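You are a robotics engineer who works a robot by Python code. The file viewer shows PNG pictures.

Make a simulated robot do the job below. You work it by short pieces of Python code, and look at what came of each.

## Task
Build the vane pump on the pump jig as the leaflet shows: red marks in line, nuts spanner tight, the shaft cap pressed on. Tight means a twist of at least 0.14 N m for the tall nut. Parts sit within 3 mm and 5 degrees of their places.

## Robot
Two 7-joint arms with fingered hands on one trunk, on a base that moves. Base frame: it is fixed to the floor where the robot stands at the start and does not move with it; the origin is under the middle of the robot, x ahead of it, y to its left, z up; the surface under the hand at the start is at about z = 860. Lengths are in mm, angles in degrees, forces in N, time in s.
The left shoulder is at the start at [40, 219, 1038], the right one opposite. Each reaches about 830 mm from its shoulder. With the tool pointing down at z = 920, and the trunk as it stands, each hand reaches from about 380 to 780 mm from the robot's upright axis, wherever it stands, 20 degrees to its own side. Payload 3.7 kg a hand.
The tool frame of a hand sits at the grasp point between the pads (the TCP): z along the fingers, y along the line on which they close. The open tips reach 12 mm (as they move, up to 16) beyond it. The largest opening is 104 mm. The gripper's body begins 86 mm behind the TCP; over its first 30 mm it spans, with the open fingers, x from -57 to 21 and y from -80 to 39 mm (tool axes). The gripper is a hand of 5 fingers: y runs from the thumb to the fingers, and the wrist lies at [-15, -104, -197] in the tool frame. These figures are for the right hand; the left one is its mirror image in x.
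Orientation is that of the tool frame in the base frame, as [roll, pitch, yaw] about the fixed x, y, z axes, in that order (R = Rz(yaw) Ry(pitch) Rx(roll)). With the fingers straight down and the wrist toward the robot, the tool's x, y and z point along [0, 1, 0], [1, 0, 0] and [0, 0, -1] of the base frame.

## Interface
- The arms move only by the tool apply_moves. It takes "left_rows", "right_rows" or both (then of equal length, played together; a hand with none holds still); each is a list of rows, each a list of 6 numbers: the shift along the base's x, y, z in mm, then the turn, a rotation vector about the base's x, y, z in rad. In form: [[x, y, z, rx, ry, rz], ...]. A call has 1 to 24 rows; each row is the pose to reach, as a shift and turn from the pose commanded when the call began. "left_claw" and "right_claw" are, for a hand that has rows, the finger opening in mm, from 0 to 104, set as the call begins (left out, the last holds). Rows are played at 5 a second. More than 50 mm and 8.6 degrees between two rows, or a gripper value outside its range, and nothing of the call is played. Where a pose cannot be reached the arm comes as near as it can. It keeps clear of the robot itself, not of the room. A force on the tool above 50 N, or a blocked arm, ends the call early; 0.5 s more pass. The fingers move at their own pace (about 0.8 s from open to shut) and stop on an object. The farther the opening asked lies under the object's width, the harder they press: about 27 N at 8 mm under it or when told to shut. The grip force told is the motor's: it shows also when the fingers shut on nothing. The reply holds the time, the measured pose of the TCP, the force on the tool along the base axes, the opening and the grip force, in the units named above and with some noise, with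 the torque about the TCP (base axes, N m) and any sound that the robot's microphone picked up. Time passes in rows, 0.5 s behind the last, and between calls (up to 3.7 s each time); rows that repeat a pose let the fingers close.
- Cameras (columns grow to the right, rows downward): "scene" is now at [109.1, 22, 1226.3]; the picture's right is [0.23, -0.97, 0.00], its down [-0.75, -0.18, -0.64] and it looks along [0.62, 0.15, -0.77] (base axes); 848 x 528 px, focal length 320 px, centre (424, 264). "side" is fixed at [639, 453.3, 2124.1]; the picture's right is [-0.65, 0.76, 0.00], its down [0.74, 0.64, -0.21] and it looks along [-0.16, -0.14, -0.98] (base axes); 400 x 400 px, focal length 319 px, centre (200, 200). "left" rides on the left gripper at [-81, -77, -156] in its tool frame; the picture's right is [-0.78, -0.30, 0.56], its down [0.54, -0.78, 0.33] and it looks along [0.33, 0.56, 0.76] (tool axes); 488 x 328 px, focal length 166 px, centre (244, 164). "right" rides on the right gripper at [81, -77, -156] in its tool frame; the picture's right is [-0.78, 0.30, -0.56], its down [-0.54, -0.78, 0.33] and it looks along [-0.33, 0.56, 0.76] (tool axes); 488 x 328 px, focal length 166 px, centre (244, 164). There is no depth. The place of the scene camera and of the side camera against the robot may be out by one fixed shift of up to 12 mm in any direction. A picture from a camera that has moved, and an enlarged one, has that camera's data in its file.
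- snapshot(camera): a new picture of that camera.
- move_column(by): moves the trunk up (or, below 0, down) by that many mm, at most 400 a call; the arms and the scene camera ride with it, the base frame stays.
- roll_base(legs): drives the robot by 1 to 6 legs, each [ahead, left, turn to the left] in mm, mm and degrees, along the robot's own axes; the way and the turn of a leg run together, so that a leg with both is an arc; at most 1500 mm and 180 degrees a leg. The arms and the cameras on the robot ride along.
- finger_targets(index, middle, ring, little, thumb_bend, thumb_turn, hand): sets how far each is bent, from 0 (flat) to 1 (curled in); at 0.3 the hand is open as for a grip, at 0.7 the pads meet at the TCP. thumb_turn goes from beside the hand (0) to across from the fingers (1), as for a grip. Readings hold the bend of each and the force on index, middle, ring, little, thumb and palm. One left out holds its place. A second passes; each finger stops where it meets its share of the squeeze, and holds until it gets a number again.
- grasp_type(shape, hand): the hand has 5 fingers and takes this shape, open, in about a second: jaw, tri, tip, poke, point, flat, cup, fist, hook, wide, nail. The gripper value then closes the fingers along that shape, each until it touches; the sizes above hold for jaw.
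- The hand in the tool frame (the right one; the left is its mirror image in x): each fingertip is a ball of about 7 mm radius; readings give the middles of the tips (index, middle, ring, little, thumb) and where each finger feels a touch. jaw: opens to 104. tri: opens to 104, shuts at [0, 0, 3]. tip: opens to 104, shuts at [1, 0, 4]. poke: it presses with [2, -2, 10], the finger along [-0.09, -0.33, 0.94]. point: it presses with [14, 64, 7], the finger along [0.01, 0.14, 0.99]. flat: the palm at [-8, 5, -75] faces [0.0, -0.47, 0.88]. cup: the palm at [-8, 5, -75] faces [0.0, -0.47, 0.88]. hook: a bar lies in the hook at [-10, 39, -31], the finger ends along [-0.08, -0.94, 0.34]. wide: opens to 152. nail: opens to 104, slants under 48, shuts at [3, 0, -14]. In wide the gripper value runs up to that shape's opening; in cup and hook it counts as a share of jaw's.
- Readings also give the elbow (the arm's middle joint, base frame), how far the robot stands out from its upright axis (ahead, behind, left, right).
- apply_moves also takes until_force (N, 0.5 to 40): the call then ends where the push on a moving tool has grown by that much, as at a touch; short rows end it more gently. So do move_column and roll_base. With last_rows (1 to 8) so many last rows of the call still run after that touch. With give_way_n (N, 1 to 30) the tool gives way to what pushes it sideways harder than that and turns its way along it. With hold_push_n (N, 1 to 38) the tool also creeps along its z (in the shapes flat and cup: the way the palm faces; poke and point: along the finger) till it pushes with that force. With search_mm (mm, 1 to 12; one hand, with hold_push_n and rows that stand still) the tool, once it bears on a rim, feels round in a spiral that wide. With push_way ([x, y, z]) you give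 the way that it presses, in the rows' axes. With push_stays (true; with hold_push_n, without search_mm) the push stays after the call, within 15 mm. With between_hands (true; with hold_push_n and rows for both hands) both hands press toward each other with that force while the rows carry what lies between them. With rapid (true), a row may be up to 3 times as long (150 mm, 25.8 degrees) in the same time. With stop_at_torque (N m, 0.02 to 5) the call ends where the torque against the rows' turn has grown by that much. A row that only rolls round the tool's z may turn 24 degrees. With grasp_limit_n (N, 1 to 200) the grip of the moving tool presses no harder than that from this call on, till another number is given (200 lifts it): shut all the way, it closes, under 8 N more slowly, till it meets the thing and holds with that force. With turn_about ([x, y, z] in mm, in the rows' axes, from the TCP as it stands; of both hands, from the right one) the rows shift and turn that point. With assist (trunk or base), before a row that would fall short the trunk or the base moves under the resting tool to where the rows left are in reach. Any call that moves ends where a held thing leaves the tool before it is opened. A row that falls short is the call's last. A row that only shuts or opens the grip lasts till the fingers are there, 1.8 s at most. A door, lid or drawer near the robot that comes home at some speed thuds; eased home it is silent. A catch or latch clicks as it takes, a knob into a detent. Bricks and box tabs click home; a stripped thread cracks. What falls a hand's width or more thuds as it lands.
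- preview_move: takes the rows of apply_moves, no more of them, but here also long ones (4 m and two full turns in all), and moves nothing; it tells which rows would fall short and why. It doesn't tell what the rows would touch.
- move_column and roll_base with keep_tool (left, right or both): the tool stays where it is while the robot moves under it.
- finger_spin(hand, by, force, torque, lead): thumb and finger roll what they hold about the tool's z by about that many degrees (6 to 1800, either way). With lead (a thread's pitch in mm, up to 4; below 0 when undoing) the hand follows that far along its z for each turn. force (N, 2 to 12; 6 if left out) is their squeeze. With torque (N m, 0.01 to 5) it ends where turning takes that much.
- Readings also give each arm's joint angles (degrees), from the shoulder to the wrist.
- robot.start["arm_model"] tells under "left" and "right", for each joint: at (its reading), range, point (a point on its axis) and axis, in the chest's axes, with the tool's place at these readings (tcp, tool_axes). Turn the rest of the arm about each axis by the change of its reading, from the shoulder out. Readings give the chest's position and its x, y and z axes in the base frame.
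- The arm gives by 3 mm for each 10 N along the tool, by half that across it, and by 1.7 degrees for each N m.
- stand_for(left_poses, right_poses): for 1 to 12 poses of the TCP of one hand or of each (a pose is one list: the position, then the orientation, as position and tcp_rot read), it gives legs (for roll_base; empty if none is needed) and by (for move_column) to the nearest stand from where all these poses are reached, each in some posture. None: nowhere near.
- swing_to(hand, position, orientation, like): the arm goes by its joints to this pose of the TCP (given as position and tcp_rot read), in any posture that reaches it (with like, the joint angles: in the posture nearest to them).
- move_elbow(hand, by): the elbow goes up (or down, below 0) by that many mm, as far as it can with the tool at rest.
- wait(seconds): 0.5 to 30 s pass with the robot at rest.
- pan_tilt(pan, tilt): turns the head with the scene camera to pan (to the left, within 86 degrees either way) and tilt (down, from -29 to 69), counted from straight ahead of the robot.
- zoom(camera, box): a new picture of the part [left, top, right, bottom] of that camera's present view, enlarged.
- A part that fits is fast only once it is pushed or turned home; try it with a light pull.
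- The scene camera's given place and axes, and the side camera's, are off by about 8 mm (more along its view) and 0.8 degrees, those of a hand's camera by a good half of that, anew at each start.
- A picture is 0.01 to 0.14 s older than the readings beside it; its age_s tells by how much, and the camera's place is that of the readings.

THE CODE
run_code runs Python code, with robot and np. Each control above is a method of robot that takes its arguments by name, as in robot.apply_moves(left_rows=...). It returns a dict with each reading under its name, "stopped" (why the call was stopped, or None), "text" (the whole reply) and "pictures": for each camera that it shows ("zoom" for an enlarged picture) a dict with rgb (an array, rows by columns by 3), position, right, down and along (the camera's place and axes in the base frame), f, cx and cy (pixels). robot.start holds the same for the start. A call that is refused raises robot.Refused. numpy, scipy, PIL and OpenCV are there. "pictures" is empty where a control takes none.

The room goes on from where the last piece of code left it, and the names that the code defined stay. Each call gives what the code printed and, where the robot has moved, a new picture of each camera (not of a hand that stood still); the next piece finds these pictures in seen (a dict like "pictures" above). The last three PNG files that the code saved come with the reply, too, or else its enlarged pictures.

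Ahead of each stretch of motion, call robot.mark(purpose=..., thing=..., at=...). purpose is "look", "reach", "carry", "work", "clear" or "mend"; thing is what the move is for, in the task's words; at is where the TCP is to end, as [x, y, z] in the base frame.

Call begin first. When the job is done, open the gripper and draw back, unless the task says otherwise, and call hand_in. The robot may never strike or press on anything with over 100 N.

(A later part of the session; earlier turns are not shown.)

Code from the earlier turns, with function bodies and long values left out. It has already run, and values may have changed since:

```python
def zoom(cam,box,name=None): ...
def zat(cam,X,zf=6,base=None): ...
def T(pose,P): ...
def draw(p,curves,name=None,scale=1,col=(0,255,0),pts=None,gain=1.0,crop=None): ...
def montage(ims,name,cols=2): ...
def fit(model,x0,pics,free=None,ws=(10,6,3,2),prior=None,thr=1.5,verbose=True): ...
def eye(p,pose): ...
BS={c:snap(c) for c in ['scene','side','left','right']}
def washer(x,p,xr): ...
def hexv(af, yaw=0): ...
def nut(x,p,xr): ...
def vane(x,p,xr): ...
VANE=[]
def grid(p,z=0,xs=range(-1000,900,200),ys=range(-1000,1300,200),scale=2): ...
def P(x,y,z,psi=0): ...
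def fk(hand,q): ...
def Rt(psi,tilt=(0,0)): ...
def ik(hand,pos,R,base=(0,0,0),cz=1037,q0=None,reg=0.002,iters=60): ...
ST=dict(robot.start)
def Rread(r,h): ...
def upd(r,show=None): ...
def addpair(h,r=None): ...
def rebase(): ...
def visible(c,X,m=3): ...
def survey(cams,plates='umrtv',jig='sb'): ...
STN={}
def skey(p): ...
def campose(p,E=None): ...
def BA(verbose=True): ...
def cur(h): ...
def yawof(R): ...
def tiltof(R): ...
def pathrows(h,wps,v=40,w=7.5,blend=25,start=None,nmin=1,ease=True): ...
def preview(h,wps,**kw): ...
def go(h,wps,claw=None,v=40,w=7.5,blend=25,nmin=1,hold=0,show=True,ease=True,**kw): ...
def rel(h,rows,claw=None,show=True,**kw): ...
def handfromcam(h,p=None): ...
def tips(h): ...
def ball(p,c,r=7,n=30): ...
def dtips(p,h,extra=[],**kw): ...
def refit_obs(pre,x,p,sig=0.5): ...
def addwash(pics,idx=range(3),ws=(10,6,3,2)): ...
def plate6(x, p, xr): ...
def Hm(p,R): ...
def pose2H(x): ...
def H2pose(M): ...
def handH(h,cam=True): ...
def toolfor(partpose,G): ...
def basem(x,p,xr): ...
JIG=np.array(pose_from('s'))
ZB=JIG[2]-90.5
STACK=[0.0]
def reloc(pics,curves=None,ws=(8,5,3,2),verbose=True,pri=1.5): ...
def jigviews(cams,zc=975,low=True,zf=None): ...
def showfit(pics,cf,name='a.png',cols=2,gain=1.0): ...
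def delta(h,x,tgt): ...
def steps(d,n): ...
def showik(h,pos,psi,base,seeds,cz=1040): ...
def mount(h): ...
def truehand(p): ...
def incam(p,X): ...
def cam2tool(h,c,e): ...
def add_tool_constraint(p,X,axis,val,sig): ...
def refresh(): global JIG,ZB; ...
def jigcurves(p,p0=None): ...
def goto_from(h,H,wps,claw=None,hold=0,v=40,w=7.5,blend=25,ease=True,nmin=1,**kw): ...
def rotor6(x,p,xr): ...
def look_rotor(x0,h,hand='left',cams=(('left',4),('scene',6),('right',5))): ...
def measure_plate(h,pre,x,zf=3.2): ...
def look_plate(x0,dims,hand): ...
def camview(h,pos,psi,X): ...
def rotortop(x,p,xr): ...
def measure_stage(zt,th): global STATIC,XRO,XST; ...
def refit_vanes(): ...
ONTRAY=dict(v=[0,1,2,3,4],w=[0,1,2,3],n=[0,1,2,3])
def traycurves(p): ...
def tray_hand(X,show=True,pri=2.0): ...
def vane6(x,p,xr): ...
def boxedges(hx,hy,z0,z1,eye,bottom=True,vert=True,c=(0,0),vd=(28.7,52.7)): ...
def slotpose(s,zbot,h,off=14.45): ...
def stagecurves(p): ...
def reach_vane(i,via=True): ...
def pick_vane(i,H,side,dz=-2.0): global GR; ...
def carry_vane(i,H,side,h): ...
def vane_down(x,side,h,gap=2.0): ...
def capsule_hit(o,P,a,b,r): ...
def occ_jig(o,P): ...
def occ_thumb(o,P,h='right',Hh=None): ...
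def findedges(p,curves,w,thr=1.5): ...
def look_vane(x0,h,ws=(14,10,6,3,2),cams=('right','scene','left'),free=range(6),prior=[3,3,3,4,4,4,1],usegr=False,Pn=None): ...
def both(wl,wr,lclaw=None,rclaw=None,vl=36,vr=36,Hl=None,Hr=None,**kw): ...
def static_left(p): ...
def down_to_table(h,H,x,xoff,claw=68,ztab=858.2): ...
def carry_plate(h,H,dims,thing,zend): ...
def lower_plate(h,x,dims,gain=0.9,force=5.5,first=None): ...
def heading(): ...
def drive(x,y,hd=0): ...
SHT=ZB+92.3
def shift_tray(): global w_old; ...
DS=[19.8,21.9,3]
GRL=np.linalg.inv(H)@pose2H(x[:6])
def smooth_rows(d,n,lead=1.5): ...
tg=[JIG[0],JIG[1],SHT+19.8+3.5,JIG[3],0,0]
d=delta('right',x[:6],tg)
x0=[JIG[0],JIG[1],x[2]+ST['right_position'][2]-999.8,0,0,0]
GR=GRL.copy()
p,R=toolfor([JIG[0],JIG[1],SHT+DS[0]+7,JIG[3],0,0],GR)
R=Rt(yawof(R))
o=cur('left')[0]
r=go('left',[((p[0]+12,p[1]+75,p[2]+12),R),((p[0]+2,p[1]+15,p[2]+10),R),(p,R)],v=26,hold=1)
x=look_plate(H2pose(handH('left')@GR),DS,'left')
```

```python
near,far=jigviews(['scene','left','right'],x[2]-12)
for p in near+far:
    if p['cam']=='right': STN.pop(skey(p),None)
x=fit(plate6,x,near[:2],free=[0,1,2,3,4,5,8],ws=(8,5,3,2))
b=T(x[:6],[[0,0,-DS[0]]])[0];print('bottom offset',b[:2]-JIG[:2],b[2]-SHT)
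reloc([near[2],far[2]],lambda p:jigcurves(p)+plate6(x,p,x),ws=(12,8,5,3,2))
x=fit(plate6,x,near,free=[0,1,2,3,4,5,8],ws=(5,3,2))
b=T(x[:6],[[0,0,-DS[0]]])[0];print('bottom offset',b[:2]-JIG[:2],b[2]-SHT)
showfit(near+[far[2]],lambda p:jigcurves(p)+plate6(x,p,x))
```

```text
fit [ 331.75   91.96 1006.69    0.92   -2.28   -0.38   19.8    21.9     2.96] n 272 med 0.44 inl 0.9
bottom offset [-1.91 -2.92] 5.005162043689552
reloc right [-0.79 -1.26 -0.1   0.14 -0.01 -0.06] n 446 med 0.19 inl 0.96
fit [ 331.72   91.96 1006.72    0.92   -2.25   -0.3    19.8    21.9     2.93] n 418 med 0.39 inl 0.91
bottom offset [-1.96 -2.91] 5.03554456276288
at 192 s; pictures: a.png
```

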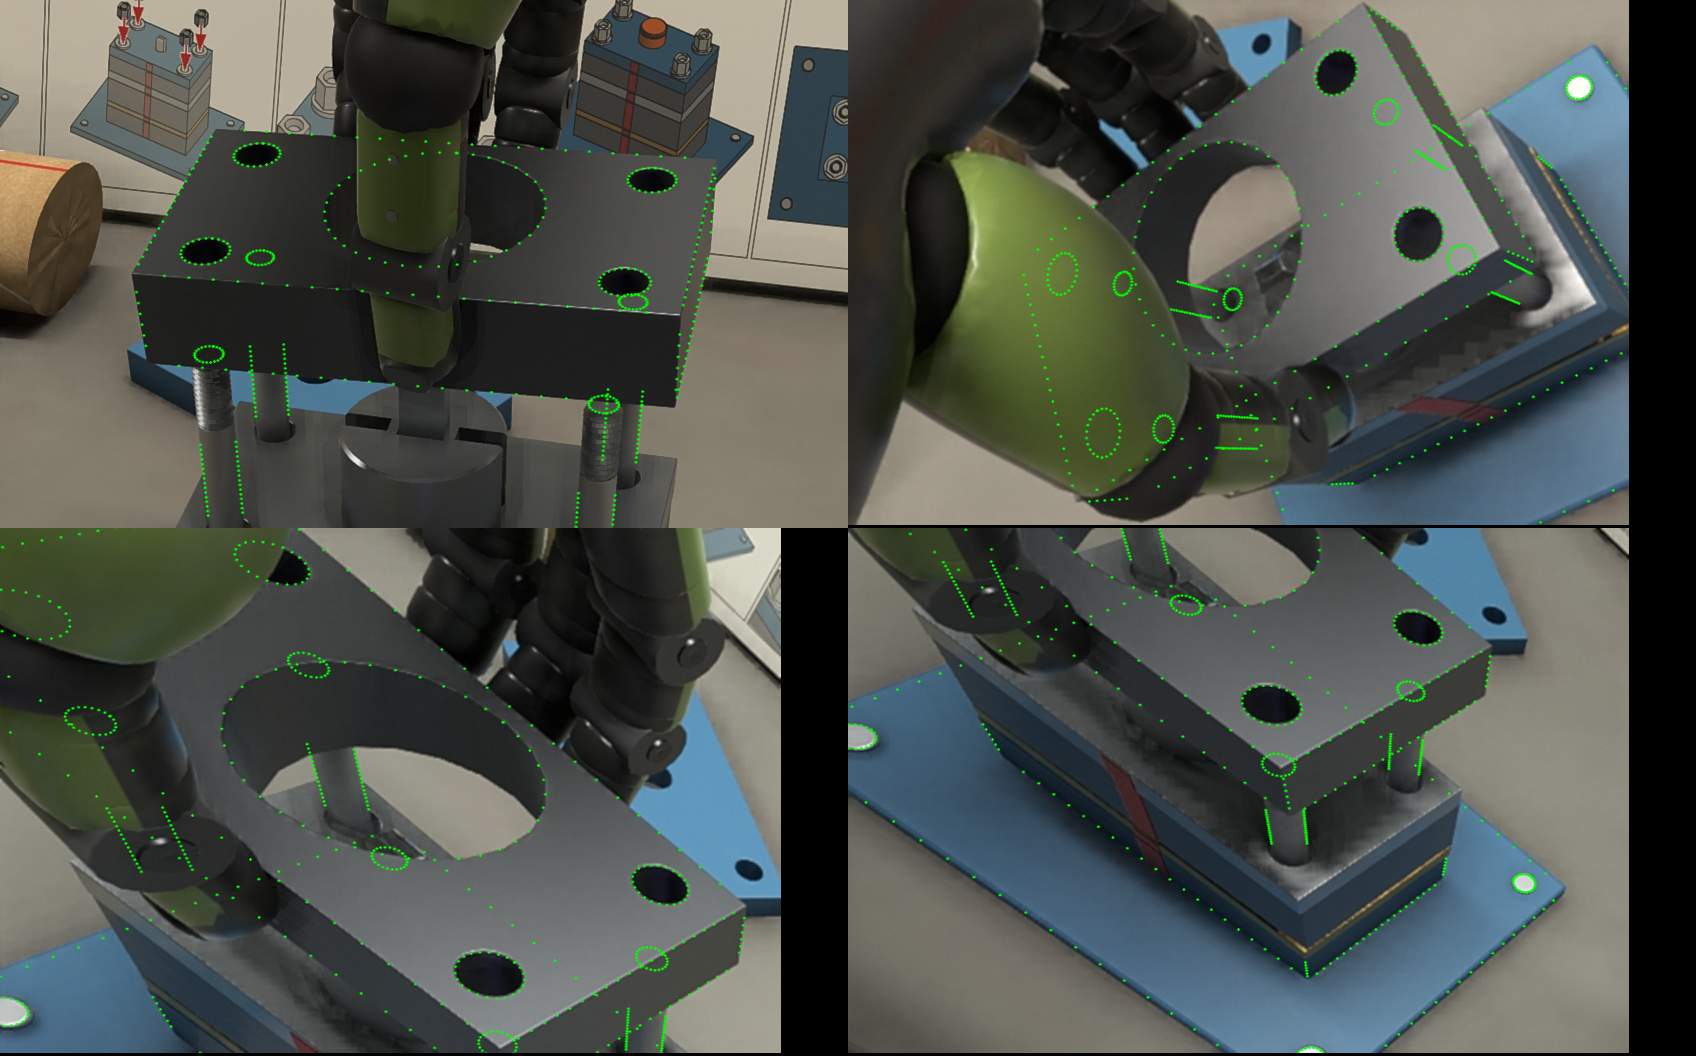

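```python
tg=[JIG[0],JIG[1],SHT+DS[0]+1.5,JIG[3],0,0]
d=delta('left',x[:6],tg);print(d)
r=rel('left',[d*0.5,d,d])
def look_plate2(x0,dims,hand,ws=(10,6,3,2)):
    oth='right' if hand=='left' else 'left'
    near,far=jigviews(['scene',hand,oth],x0[2]-12)
    g=[p for p in near+far if p['cam']!=oth];reloc(g,verbose=False)
    x=fit(plate6,[*x0[:6],*dims],near[:2],free=range(6),ws=ws)
    reloc(near+far,lambda p:jigcurves(p)+plate6(x,p,x),ws=(8,5,3,2),verbose=False)
    x=fit(plate6,x,near,free=range(6),ws=(4,3,2))
    showfit(near,lambda p:jigcurves(p)+plate6(x,p,x))
    b=T(x[:6],[[0,0,-dims[0]]])[0];print('bottom offset',b[:2]-JIG[:2],'over shaft top',round(b[2]-SHT,2),'over stack',round(b[2]-ZB-STACK[0],2),'yaw',round(x[3]-JIG[3],2),'tilt',x[4:6])
    return x
x=look_plate2(tg,DS,'left')
```

```text
[ 1.99  2.2  -3.72  0.04  0.   -0.01]
left pos [336.3, 90.9, 1000.4] rot [-179.4, -2.5, 88.6] F [-0.4, 0.1, -6.0] Tq [-0.04, 0.03, -0.03] w 52.6 gf 14.7 ff [8.0, 4.8, 1.7, 0.1, 14.6, 0.0]
left joints allow a turn about the tool's z of: [150.0, -130.0]
fit [ 333.64   93.92 1004.33    0.16   -0.21   -0.25   19.8    21.9     3.  ] n 174 med 0.36 inl 0.86
fit [ 333.71   93.94 1004.27    0.13   -0.22   -0.26   19.8    21.9     3.  ] n 410 med 0.3 inl 0.91
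bottom offset [ 0.01 -0.23] over shaft top 2.57 over stack 49.07 yaw 0.01 tilt [-0.22 -0.26]
at 192 s; pictures: scene, side, a.png
```

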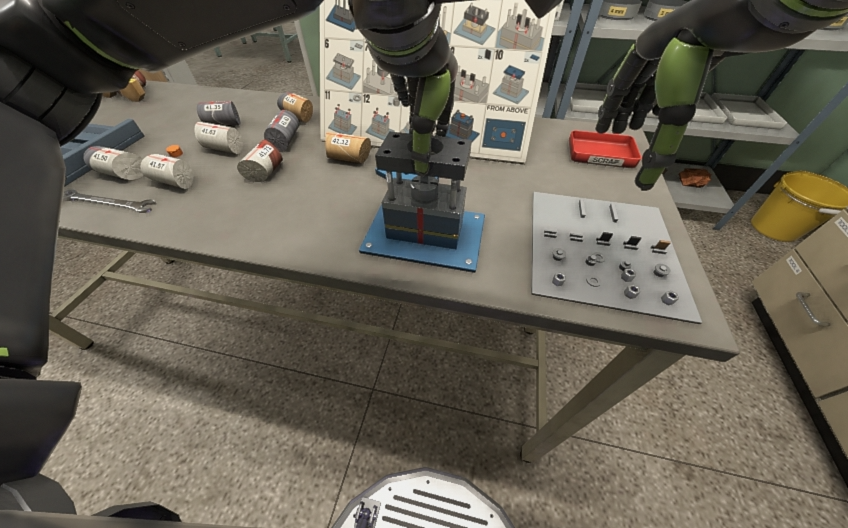

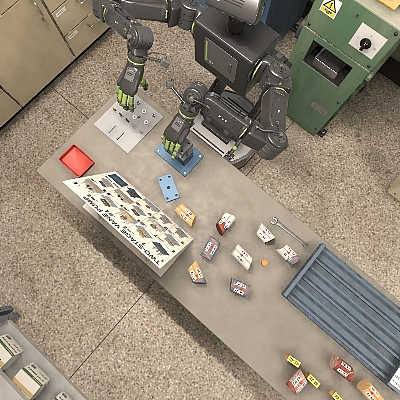

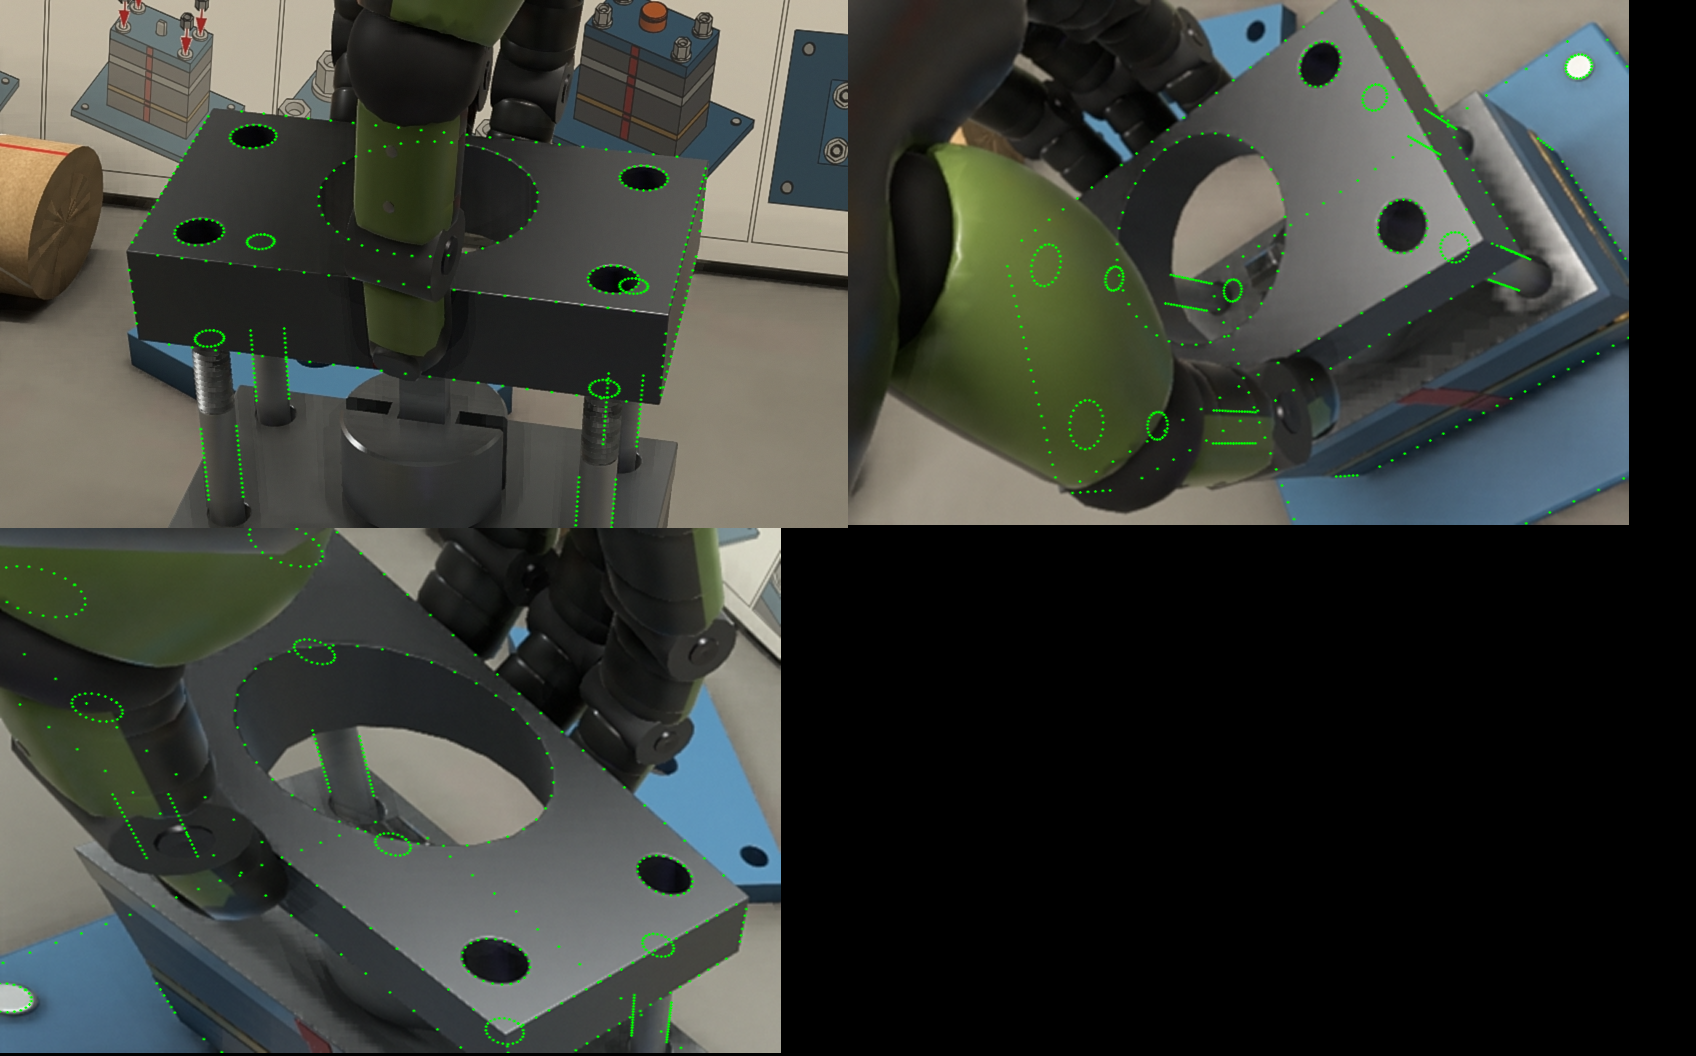

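```python
z0=ST['left_position'][2]
r=lower_plate('left',x,DS,gain=0.8,force=5.5)
x=look_plate2([JIG[0],JIG[1],x[2]+ST['left_position'][2]-z0,JIG[3],0,0],DS,'left')
```

```text
left pos [335.5, 89.9, 970.5] rot [-179.4, -2.4, 88.6] F [0.6, -0.2, -5.5] Tq [-0.06, 0.02, 0.0] w 52.5 gf 15.1 ff [8.1, 5.1, 1.7, 0.1, 15.0, 0.0]
STOPPED: stopped in row 12 (left hand): the force on the tool changed by as much as was asked; the commanded pose now lies on the row's line, as far along as the tool got
left joints allow a turn about the tool's z of: [180.0, -140.0] | stopped in row 12 (left hand): the force on the tool changed by as much as was asked; the commanded pose now lies on the row's line, as far along as the tool got
[[-5.9, 27.2, 4.2], [11.9, 27.8, 3.4], [28.6, 27.3, 0.3], None, [-1.3, -30.7, 3.2]]
fit [334.33  93.92 973.63   0.28  -0.4   -0.12  19.8   21.9    3.  ] n 268 med 0.38 inl 0.9
fit [334.36  93.92 973.6    0.23  -0.45  -0.09  19.8   21.9    3.  ] n 397 med 0.32 inl 0.93
bottom offset [ 0.61 -0.33] over shaft top -28.1 over stack 18.4 yaw 0.11 tilt [-0.45 -0.09]
at 195 s; pictures: scene, left, side, a.png
```

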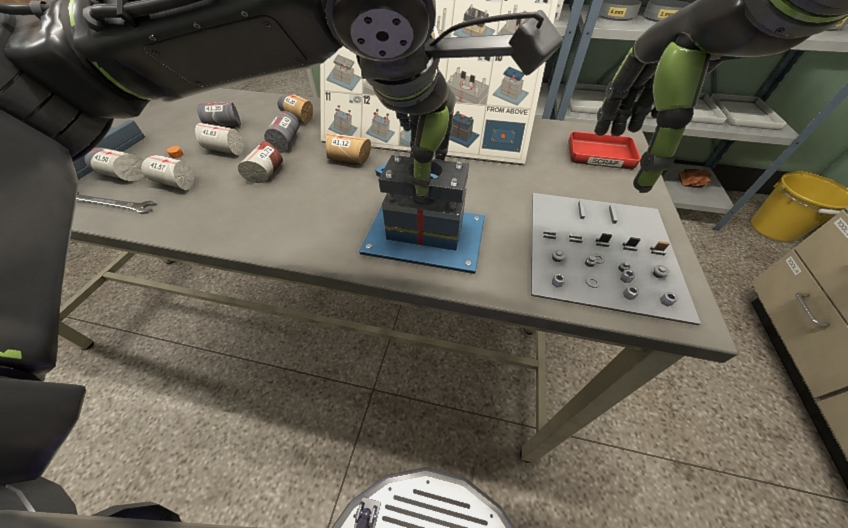

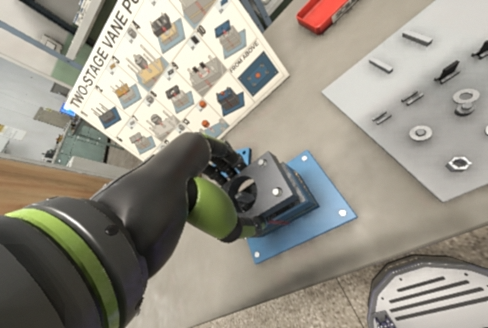

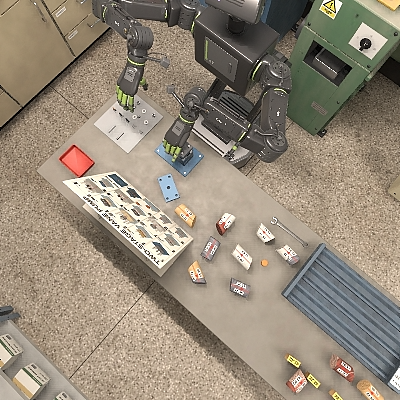

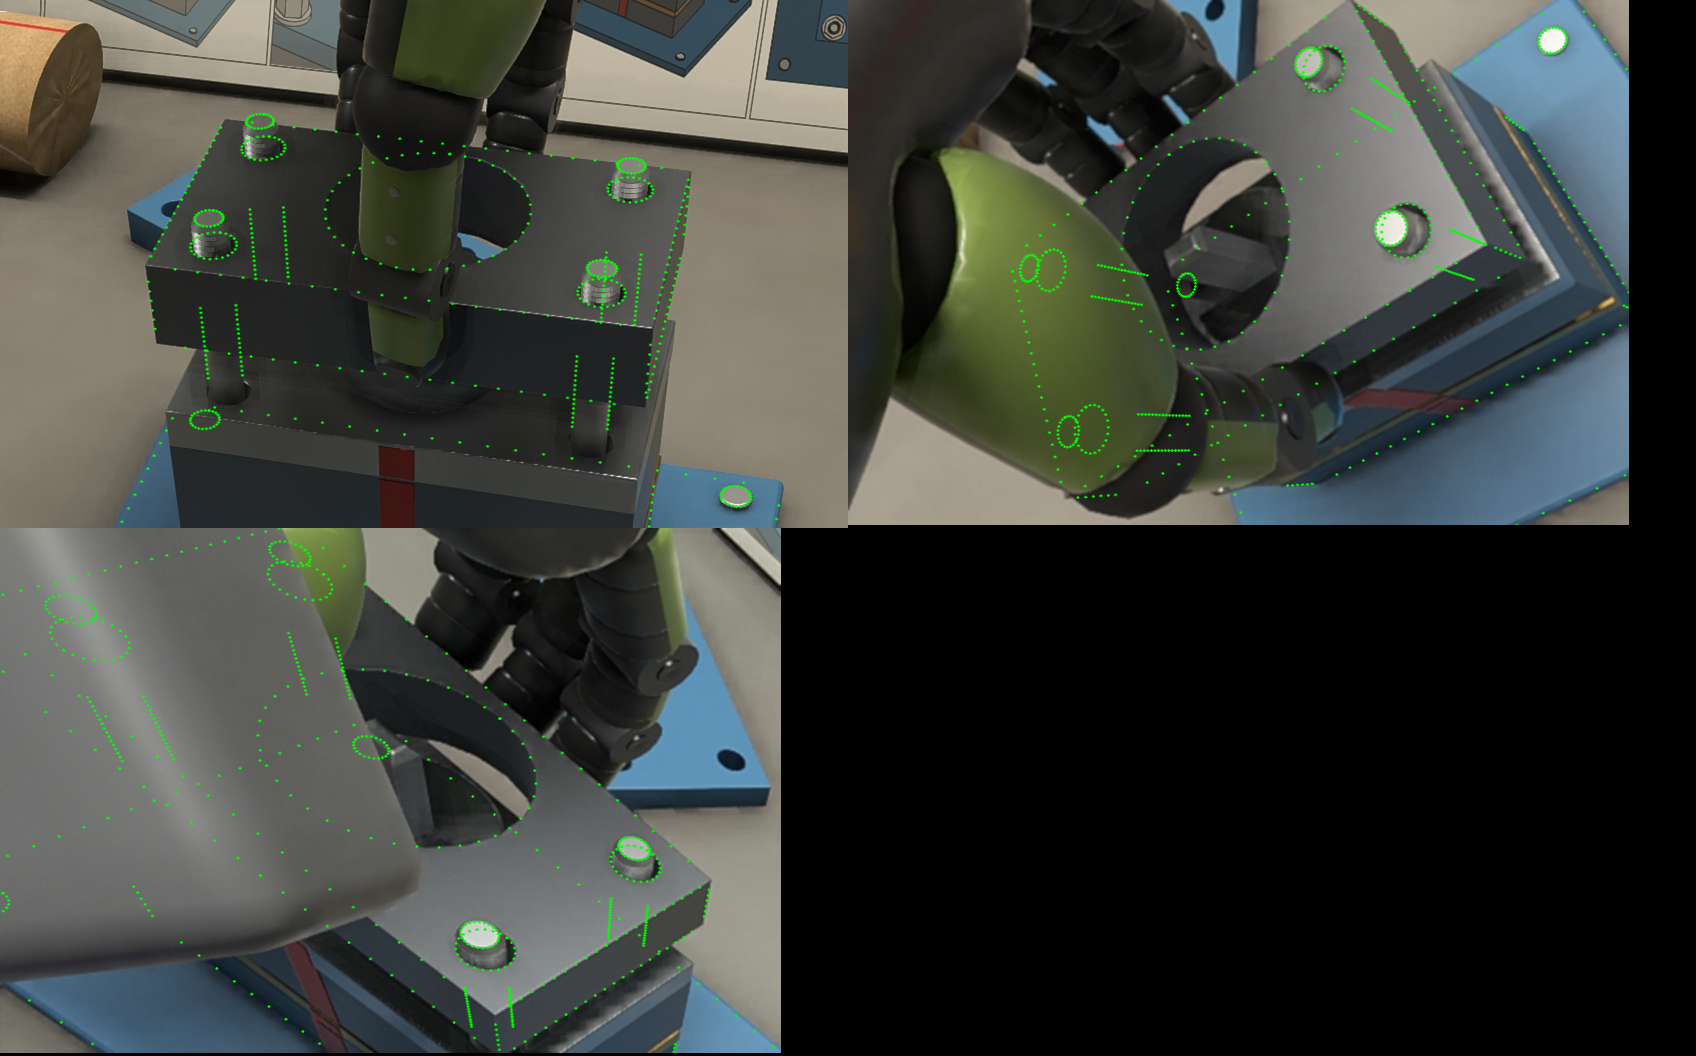

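```python
z0=ST['left_position'][2]
e=[-0.75,0.3]
r=rel('left',[[e[0],e[1],-z] for z in(0,1.5,3.5,7,11,14,16,17.5,19,20.5,22)],until_force=6.0);print(r.get('left_touch'))
x=look_plate2([JIG[0],JIG[1],x[2]+ST['left_position'][2]-z0,JIG[3],0,0],DS,'left')
```

```text
left pos [335.1, 90.7, 953.5] rot [-179.4, -2.5, 88.6] F [-0.1, -0.2, -4.1] Tq [-0.01, 0.03, 0.01] w 52.6 gf 14.9 ff [8.3, 5.1, 1.7, 0.1, 15.1, 0.0]
STOPPED: stopped in row 11 (left hand): the force on the tool changed by as much as was asked; the commanded pose now lies on the row's line, as far along as the tool got
left joints allow a turn about the tool's z of: [200.0, -140.0] | stopped in row 11 (left hand): the force on the tool changed by as much as was asked; the commanded pose now lies on the row's line, as far along as the tool got
[[-6.3, 27.7, 4.7], [11.4, 26.1, 4.4], [28.7, 27.2, 1.1], None, [-0.8, -30.1, 3.1]]
fit [333.81  94.69 955.48   0.46  -0.05  -0.2   19.8   21.9    3.  ] n 237 med 0.28 inl 0.94
fit [333.8   94.68 955.53   0.45  -0.06  -0.09  19.8   21.9    3.  ] n 300 med 0.24 inl 0.95
bottom offset [0.05 0.56] over shaft top -46.17 over stack 0.33 yaw 0.32 tilt [-0.06 -0.09]
at 198 s; pictures: scene, left, side, a.png
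```

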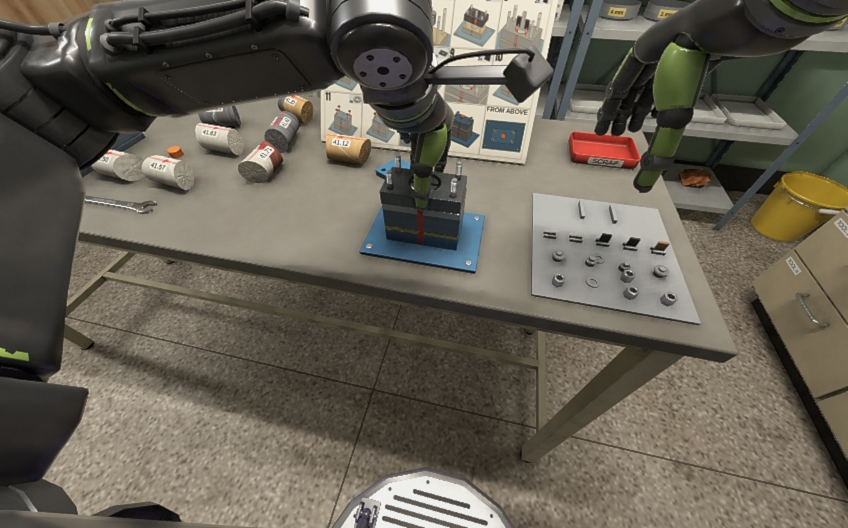

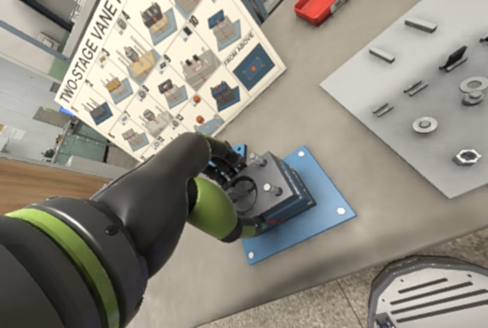

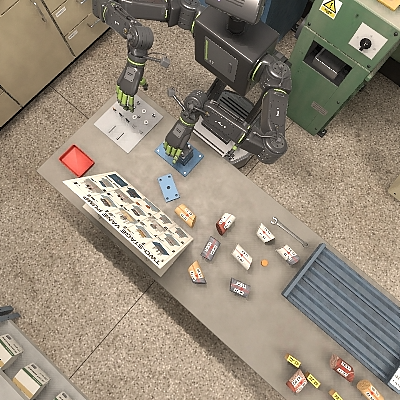

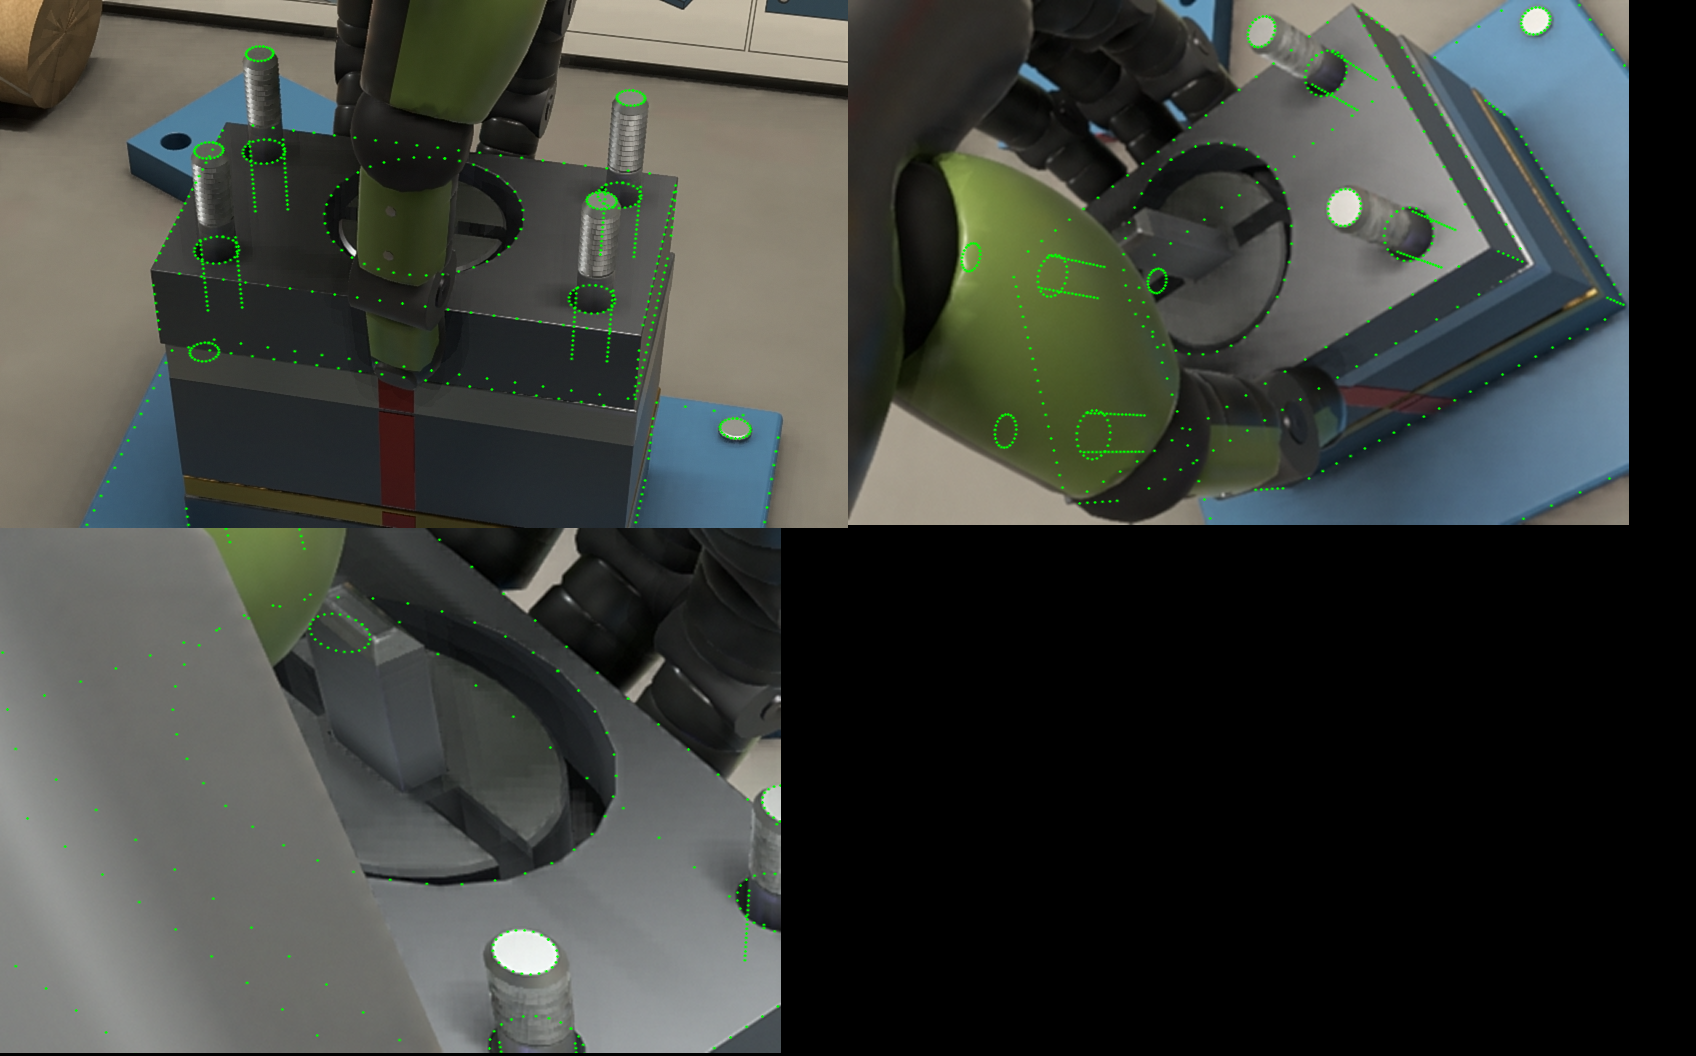

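```python
robot.mark(purpose='clear',thing='thin stator',at=[400,300,1000])
r=rel('left',[[0,0,0],[0,0,0],[0,0,8],[0,0,28],[0,0,50]],claw=96,show=False);print(r['left_fingertips'])
o=cur('left')[0]
r=go('left',[(o+[3,25,18],None),((400,300,1000),Rt(-30))],v=36)
STACK[0]=65.8
measure_stage(ZB+65.9,19.8)
```

```text
left joints allow a turn about the tool's z of: [150.0, -130.0]
[[-5.9, 54.7, 4.4], [11.3, 55.0, 4.3], [28.6, 55.3, -0.5], [41.6, 53.9, -16.9], [-0.7, -56.3, 3.1]]
left pos [400.1, 298.1, 997.4] rot [179.9, 0.1, 59.9] F [-0.2, 0.1, 0.3] Tq [-0.01, 0.03, 0.01] w 94.7 gf 0.0 ff [0.0, 0.0, 0.1, 0.1, 0.0, 0.0]
left joints allow a turn about the tool's z of: [80.0, -160.0]
reloc scene [-0.06  0.03  0.11 -0.   -0.   -0.01] n 309 med 0.11 inl 0.96
reloc left [ 0.76  0.31  0.66 -0.01 -0.01  0.01] n 171 med 0.2 inl 0.97
reloc right [-1.04 -0.64 -0.54 -0.    0.22  0.08] n 186 med 0.13 inl 0.94
fit [333.86  94.75 955.45   0.53   0.     0.    19.8   21.9    3.  ] n 723 med 0.35 inl 0.9
fit [334.06  94.41 955.28   0.19] n 266 med 0.13 inl 1.0
stator-jig [ 0.07  0.65 65.85  0.4 ] rotor-jig [ 0.27  0.32 65.68  0.06]
at 204 s; pictures: scene, left, side, a.png
```

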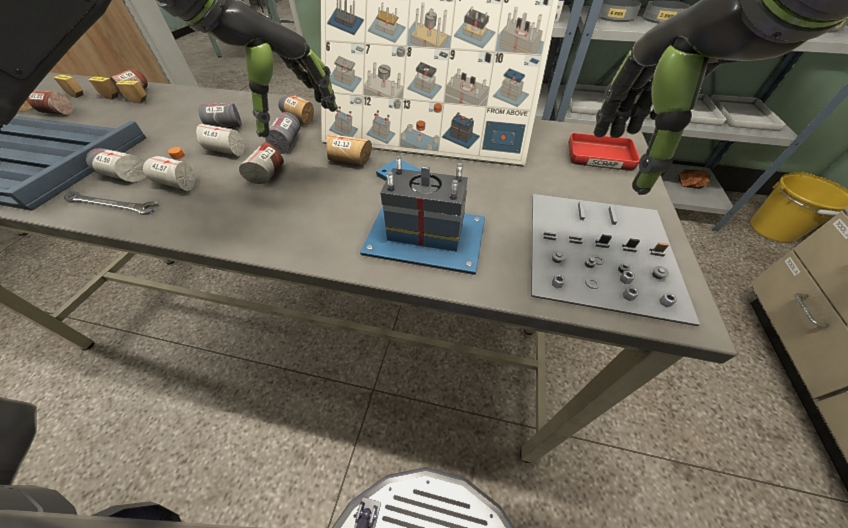

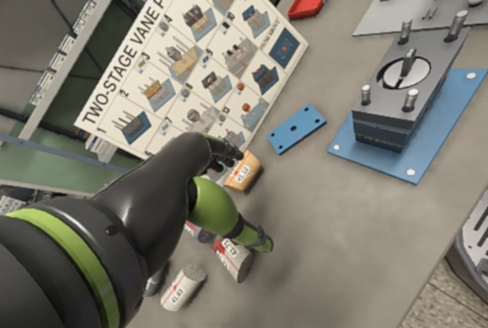

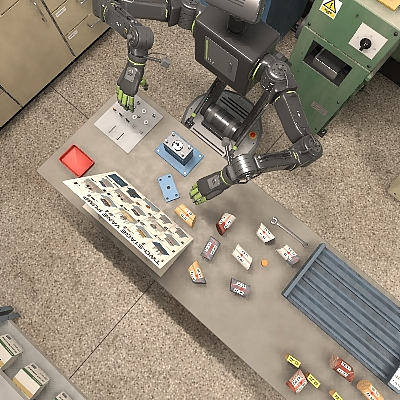

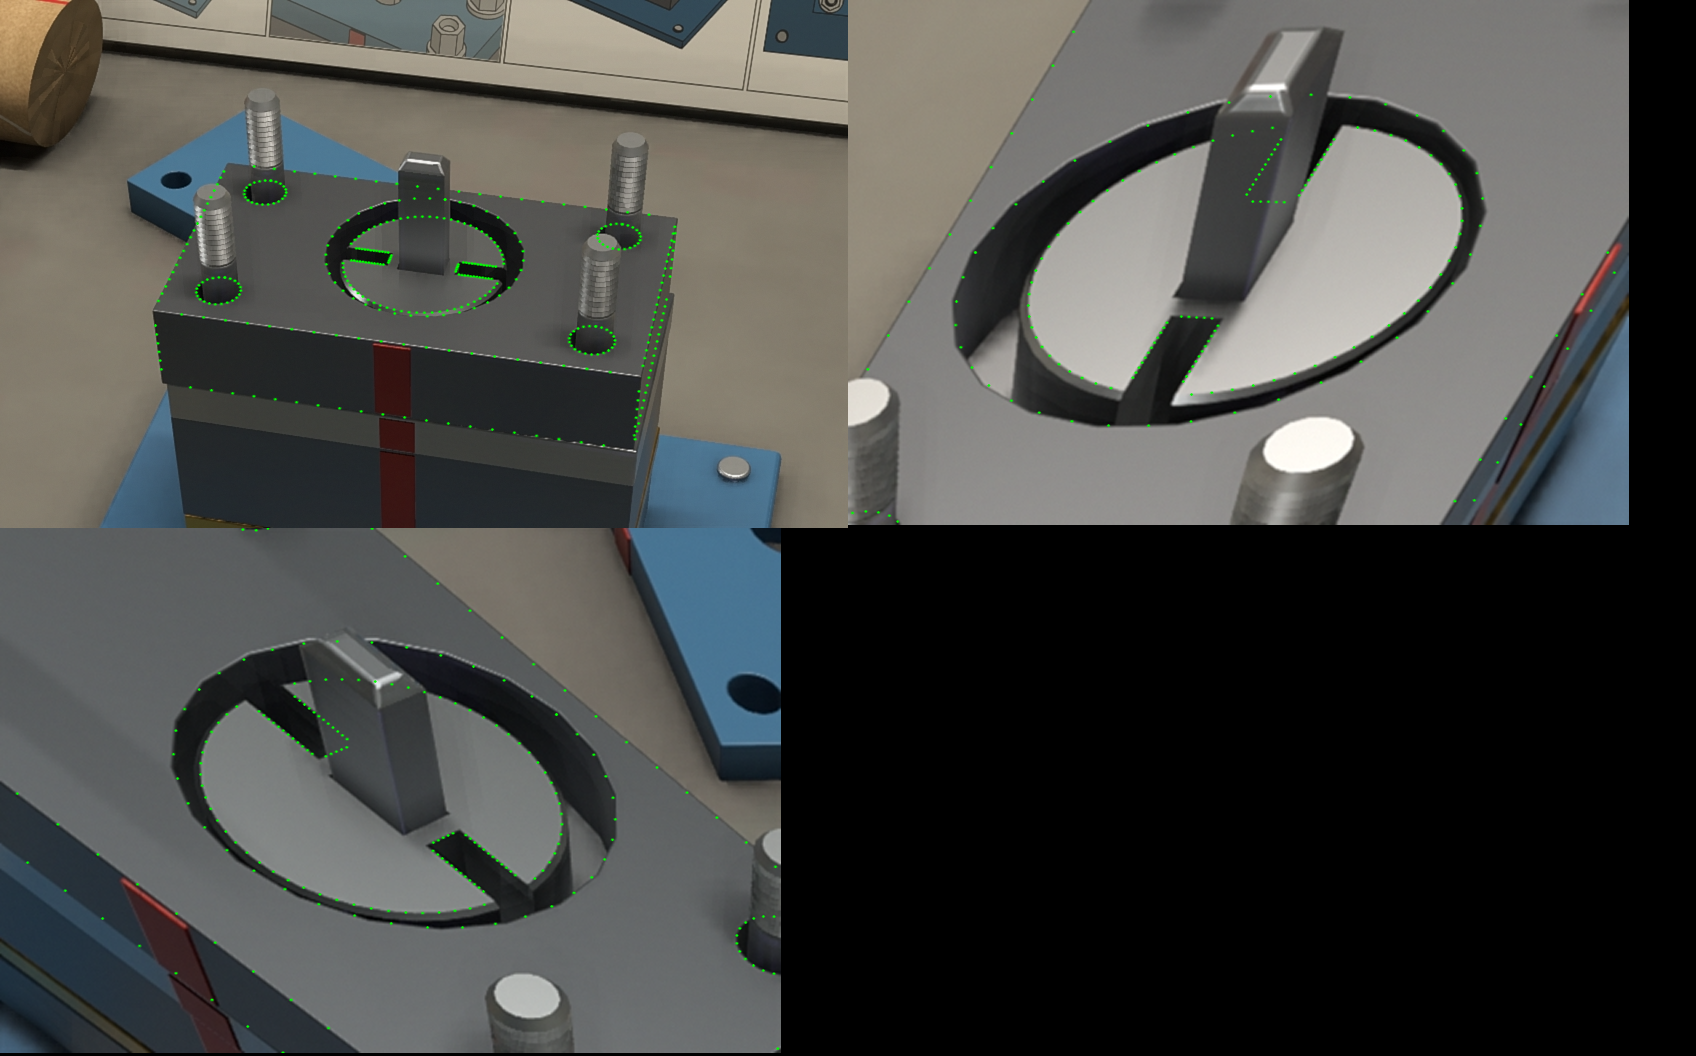

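```python
a=zoom('scene',[430,40,560,121],'a.png')
b=zoom('scene',[320,80,460,167],'b.png')
c=zat('right',[340,-170,870],3,BS['right']);d=zoom('scene',[535,205,700,308])
montage([draw(c,traycurves(c),scale=1.6),draw(d,[])],'c.png')
print(VANE,ONTRAY)
```

```text
[array([369.04, -90.95, 894.12,   0.83,   1.78,   6.43,  28.92]), array([ 369.13, -128.37,  894.12,    0.96,    1.77,    6.47,   28.81]), array([ 369.19, -165.85,  884.13,    0.96,    1.8 ,    6.47,   18.69]), array([ 369.29, -203.34,  884.08,    1.13,    1.79,    6.48,   18.63]), array([ 369.46, -240.9 ,  883.77,    0.29,    1.98,    6.64,   17.77])] {'v': [2, 3, 4], 'w': [0, 1, 2, 3], 'n': [0, 1, 2, 3]}
at 204 s; pictures: a.png, b.png, c.png
```

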